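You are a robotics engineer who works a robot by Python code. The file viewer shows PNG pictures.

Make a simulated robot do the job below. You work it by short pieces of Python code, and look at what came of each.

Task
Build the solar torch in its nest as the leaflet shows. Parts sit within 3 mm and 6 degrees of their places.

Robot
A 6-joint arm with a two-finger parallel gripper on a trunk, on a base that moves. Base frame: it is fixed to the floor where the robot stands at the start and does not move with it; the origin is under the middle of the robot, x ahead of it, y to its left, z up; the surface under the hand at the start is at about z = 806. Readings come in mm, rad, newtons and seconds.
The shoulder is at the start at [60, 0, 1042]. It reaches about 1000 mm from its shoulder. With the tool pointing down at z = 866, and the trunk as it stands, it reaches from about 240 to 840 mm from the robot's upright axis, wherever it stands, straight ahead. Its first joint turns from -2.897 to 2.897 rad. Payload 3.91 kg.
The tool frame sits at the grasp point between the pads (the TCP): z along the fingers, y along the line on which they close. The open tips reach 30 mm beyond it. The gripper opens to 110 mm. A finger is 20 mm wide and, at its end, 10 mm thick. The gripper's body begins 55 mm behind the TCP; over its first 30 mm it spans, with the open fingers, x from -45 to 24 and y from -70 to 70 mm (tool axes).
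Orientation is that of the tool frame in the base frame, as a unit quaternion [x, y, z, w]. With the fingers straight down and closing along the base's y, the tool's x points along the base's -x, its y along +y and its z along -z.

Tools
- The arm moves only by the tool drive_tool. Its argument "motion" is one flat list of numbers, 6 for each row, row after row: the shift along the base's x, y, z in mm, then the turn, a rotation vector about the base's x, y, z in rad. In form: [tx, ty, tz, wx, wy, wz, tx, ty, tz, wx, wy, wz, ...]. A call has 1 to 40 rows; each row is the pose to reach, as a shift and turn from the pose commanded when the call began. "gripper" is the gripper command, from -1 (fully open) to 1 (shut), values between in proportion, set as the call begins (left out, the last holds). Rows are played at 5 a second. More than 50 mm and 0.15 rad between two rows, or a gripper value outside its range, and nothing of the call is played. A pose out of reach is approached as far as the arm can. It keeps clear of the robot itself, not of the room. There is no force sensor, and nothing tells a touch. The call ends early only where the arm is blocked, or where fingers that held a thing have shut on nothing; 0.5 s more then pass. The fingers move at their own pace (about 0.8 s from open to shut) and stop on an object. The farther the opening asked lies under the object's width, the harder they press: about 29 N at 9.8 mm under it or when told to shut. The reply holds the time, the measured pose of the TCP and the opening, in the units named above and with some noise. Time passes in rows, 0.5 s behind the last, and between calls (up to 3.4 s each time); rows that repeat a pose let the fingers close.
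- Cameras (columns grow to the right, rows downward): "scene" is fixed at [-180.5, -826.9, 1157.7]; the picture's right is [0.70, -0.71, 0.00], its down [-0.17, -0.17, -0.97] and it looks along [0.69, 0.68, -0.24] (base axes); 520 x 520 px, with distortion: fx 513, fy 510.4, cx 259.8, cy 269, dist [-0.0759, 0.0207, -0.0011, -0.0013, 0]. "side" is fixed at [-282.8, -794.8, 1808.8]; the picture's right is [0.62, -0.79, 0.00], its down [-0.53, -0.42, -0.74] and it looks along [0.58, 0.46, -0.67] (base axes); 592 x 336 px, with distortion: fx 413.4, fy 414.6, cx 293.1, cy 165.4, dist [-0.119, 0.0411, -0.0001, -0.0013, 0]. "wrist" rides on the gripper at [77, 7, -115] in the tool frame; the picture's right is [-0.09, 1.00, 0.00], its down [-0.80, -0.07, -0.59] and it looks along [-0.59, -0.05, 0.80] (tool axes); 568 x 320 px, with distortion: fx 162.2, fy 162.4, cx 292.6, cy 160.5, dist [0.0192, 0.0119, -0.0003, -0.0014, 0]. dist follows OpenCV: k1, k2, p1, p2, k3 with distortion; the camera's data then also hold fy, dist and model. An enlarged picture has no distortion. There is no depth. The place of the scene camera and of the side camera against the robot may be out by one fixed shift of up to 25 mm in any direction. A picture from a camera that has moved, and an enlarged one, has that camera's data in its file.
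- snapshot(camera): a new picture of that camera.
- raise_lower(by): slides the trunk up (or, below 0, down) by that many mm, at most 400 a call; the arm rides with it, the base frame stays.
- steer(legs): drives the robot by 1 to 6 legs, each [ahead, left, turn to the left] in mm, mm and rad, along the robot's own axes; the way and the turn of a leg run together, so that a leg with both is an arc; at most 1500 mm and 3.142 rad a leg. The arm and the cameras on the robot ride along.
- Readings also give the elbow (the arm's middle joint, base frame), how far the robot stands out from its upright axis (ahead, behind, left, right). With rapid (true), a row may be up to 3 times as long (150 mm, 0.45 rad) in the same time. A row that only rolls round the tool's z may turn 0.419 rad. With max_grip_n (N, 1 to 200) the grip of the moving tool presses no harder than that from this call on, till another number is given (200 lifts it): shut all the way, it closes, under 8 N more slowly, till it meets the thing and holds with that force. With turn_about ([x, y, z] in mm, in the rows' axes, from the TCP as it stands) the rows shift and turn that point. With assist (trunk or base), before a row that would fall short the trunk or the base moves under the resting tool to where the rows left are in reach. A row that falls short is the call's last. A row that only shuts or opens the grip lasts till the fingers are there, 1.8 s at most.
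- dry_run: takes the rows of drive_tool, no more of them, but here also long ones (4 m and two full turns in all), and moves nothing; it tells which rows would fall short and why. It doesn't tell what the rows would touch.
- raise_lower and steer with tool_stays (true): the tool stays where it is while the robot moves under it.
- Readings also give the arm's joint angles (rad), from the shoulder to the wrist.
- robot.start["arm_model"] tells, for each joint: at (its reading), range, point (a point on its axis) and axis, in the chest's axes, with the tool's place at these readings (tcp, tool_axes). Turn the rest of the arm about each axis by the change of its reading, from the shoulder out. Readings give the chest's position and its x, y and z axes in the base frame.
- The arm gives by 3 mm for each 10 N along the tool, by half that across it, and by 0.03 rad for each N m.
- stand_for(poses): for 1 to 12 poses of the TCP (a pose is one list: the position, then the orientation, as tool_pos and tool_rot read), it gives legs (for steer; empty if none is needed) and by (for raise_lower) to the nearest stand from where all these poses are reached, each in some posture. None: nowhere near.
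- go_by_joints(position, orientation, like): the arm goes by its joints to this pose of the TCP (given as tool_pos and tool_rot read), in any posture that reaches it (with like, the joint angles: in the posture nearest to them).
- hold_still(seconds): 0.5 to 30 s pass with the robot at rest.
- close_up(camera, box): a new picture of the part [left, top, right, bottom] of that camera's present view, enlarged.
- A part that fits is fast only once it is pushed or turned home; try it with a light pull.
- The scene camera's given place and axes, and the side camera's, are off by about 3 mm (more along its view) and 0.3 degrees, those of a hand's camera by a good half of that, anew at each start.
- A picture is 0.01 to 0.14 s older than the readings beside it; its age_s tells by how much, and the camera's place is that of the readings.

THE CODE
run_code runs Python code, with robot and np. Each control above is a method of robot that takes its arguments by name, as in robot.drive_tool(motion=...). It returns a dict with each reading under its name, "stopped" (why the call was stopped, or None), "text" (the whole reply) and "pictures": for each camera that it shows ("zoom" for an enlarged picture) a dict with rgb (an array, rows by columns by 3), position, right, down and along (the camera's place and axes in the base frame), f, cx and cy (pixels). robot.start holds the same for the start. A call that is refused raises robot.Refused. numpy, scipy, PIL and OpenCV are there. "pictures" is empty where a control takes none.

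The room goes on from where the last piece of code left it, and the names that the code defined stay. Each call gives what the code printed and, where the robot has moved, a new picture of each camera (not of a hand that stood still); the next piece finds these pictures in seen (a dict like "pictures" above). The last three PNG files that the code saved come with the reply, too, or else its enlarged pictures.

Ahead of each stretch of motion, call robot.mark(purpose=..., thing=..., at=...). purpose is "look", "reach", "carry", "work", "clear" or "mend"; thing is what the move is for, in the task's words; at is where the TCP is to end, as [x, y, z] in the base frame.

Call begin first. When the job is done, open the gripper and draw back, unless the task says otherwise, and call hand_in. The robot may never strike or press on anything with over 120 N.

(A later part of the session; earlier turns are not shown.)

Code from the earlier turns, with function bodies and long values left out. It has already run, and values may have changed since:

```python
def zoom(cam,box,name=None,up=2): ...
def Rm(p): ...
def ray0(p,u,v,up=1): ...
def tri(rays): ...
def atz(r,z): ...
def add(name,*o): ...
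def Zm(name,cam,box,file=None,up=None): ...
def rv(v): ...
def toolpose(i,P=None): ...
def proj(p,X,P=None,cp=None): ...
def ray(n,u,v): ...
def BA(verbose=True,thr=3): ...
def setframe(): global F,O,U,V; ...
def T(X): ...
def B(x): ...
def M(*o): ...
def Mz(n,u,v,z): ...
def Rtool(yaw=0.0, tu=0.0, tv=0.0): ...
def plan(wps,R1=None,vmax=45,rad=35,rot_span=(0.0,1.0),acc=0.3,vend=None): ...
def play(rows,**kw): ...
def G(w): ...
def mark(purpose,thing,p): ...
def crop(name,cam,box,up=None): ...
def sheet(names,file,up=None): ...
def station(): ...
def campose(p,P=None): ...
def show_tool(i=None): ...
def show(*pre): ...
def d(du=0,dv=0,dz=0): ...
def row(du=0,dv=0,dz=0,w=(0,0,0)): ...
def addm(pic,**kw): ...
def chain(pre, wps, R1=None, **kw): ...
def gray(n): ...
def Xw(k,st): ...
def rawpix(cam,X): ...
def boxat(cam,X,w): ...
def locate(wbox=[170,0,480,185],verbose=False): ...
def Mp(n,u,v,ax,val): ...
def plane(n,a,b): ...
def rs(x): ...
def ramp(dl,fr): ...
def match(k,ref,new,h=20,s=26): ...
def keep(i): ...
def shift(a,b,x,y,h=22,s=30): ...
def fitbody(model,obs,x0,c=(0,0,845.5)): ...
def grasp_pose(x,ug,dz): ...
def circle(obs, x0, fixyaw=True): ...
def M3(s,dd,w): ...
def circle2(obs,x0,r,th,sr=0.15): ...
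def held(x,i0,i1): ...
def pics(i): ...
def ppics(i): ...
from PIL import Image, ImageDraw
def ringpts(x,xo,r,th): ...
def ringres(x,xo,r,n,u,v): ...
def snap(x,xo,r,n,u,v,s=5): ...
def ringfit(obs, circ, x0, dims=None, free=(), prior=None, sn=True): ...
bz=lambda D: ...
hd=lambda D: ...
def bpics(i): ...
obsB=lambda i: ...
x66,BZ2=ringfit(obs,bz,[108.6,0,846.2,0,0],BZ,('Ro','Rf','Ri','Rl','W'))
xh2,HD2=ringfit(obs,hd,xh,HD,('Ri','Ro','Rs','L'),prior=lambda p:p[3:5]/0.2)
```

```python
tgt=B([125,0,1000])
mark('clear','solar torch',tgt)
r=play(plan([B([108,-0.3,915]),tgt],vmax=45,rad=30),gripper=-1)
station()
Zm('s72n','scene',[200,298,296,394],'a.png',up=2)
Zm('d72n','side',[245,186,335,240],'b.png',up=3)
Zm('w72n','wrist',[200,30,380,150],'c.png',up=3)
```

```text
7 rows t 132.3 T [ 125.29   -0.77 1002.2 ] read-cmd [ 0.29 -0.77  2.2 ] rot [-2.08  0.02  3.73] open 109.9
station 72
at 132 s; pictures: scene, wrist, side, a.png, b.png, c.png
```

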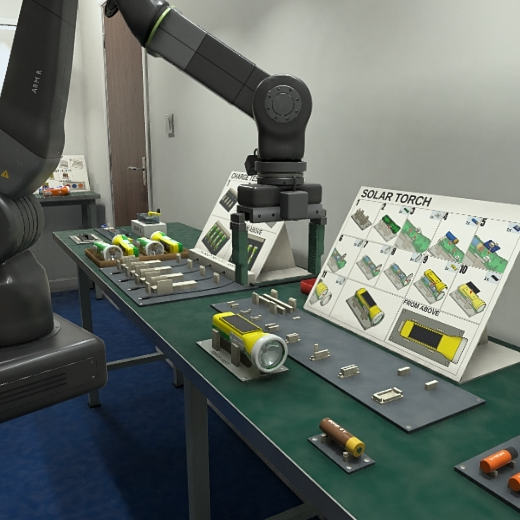

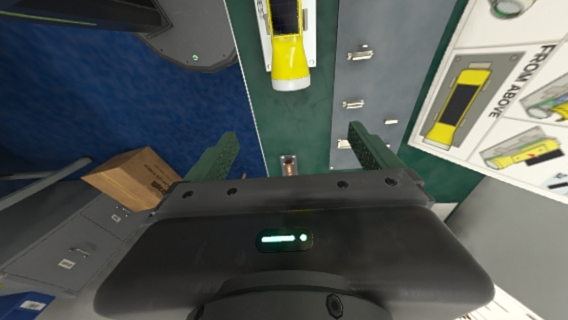

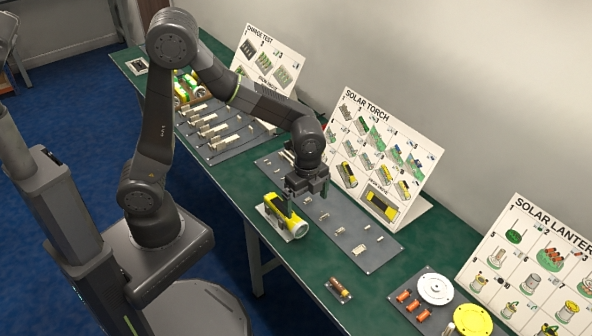

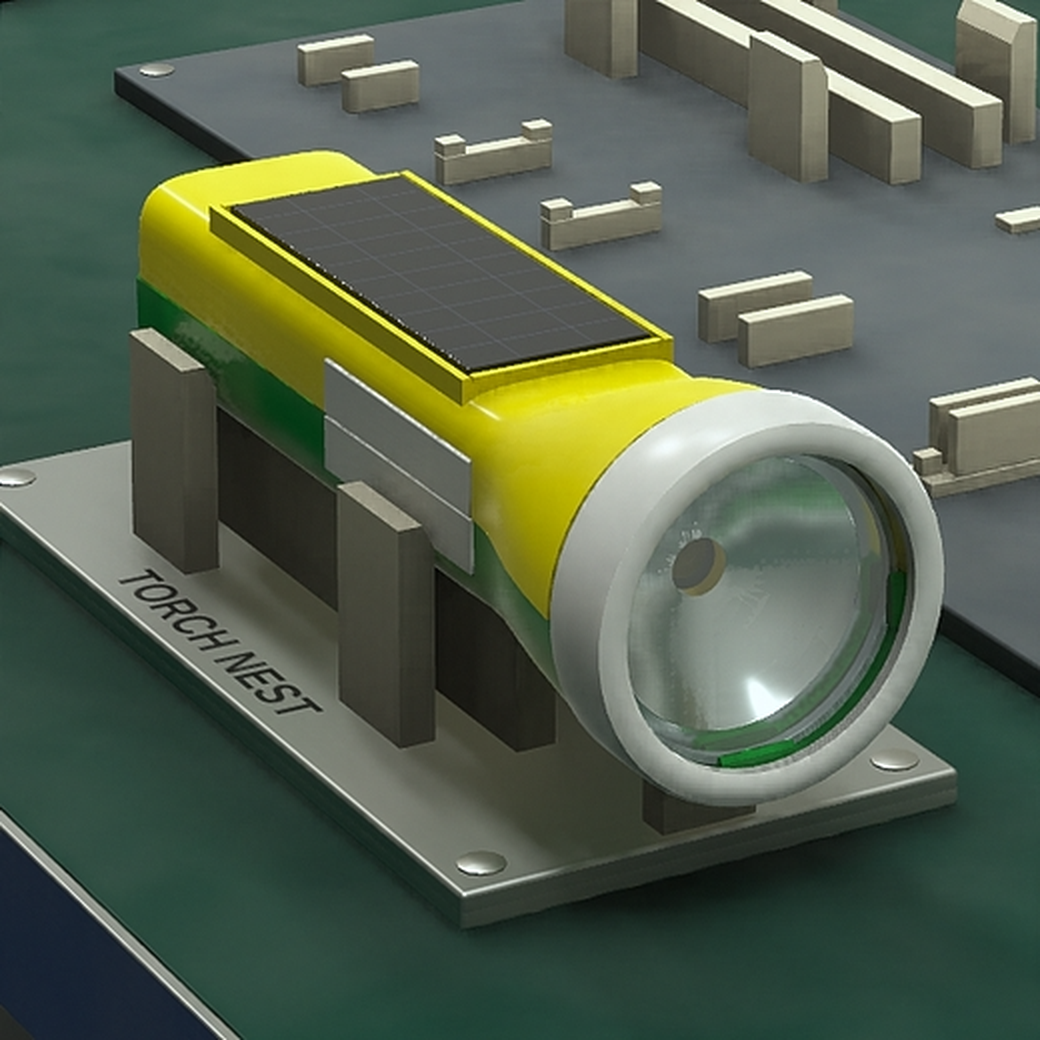

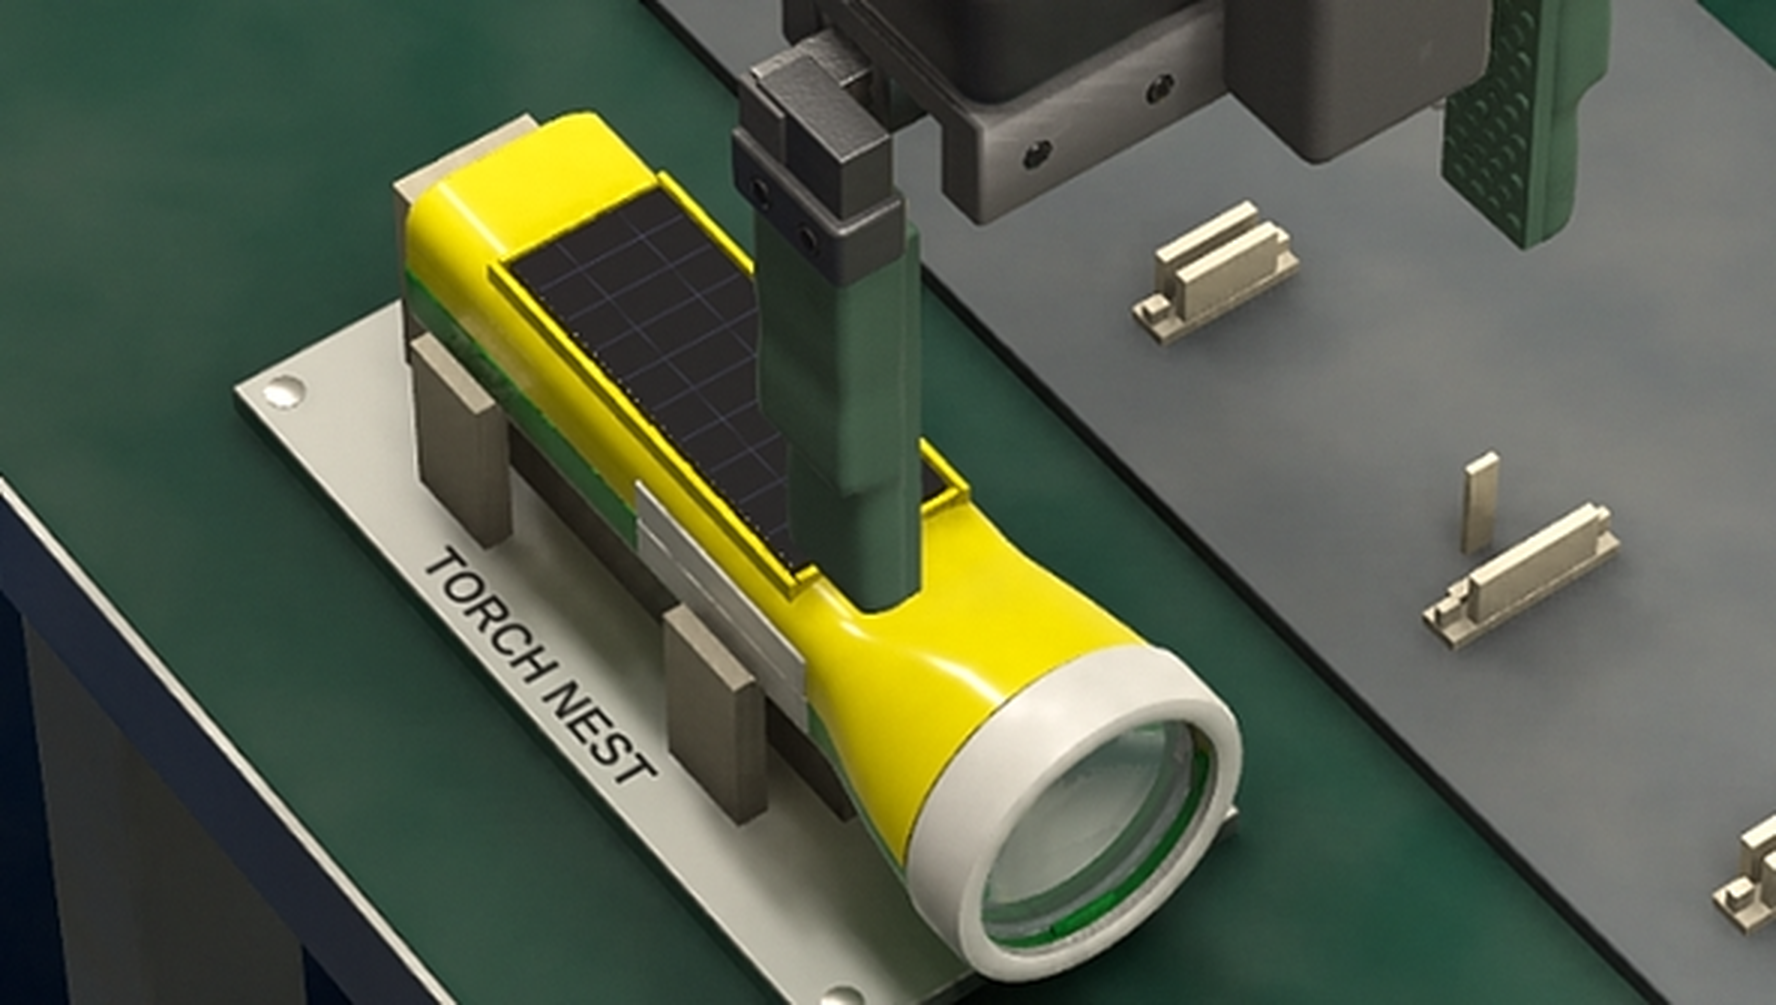

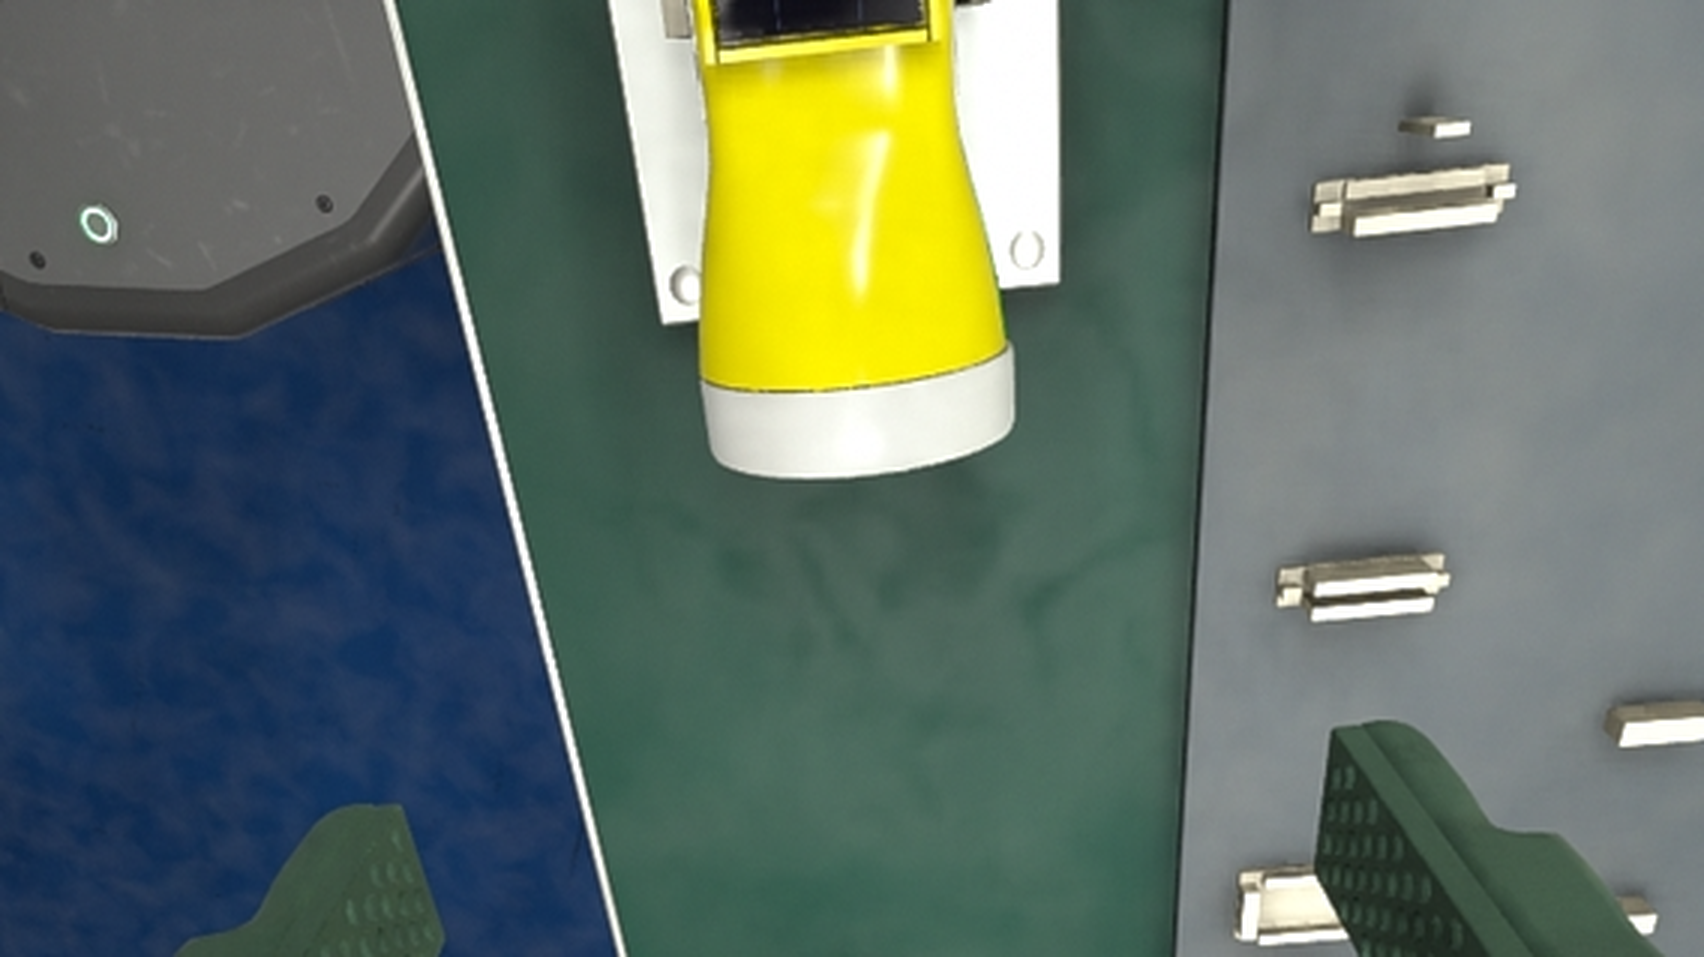

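```python
tn=M(('s72n',209,209),('d72n',488,265))[0]; tf=M(('s72n',406,170),('d72n',665,171))[0]; hn=M(('s72n',462,379),('d72n',791,589))[0]; hf=M(('s72n',673,337),('d72n',970,489))[0]
print(tn,tf,hn,hf,'centre',(tn+tf+hn+hf)/4)
a=(hn+hf-tn-tf)/2; print('yaw',np.degrees(np.arctan2(a[1],a[0])),'pitch',np.degrees(a[2]/a[0]))
Zm('s72l','scene',[300,178,520,398],'a.png',up=3)
im=[np.hstack([robot.start['pictures'][c]['rgb'],seen[c]['rgb']]) for c in ('scene','side')]
Image.fromarray(im[0].astype(np.uint8)).resize((1560,780)).save('b.png'); Image.fromarray(im[1].astype(np.uint8)).resize((1776,504)).save('c.png')
```

```text
[-39.89 -17.82 863.27] [-39.4   17.88 864.07] [ 48.85 -19.03 864.35] [ 48.97  16.82 864.31] centre [  4.63  -0.54 864.  ]
yaw -0.7336853451486928 pitch 0.42442536091714234
at 132 s; pictures: a.png, b.png, c.png
```

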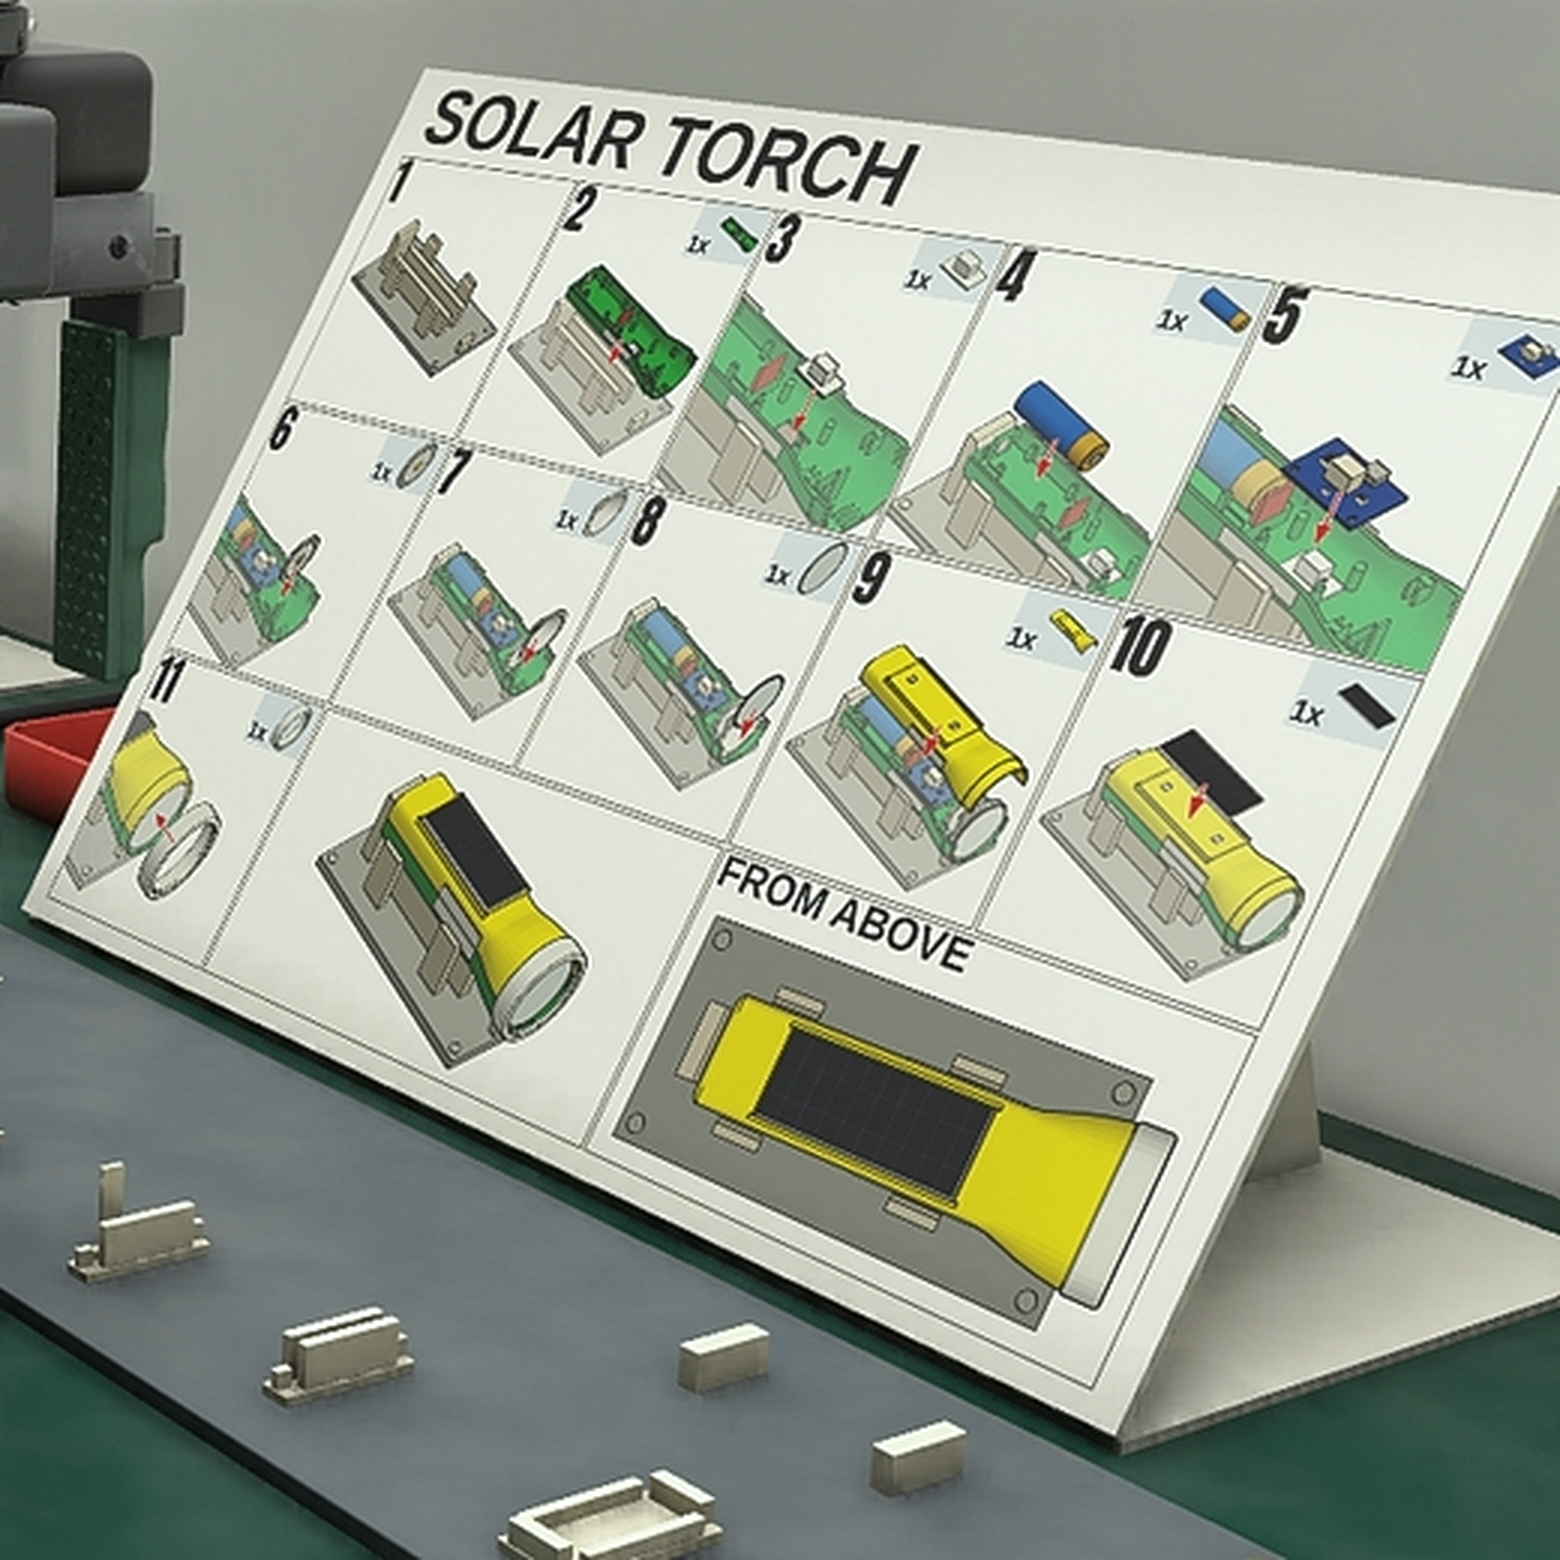

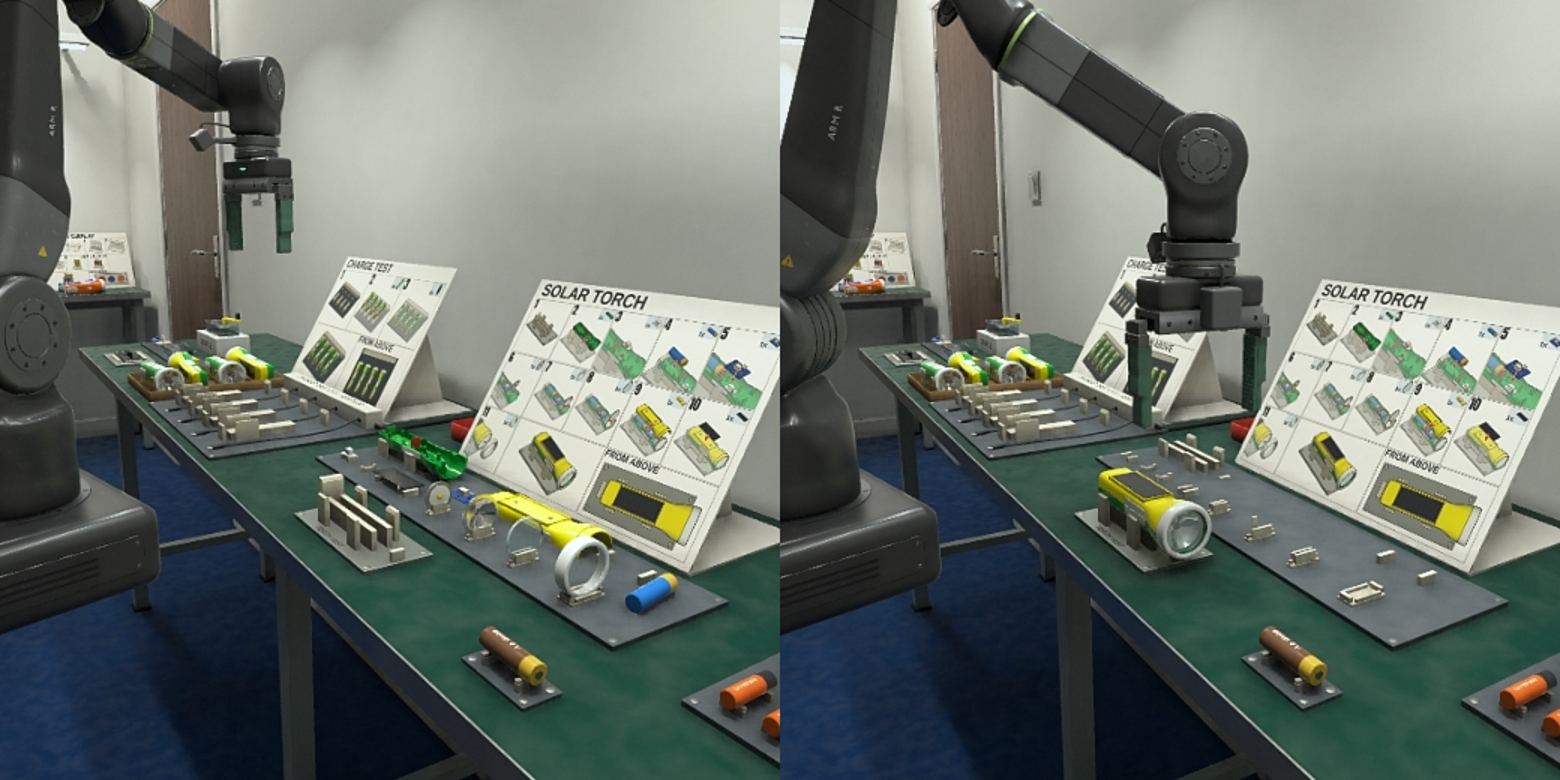

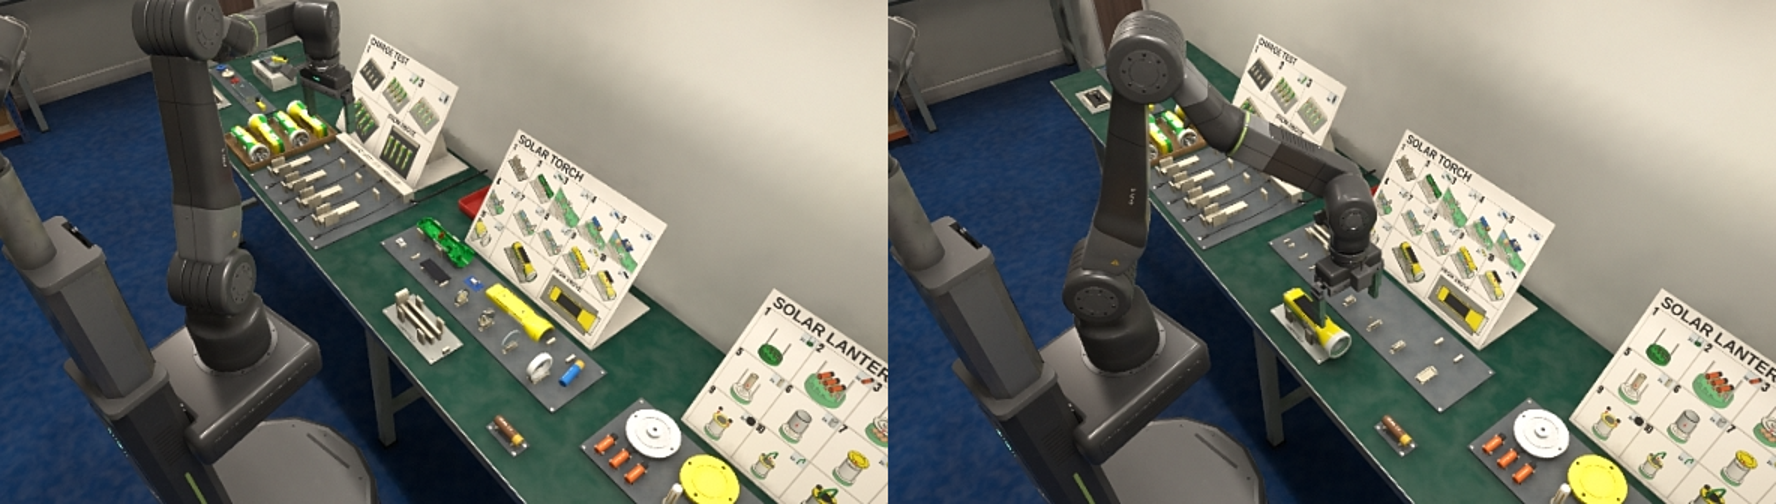

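Request:
hand_in()

```text
Handed in.
```

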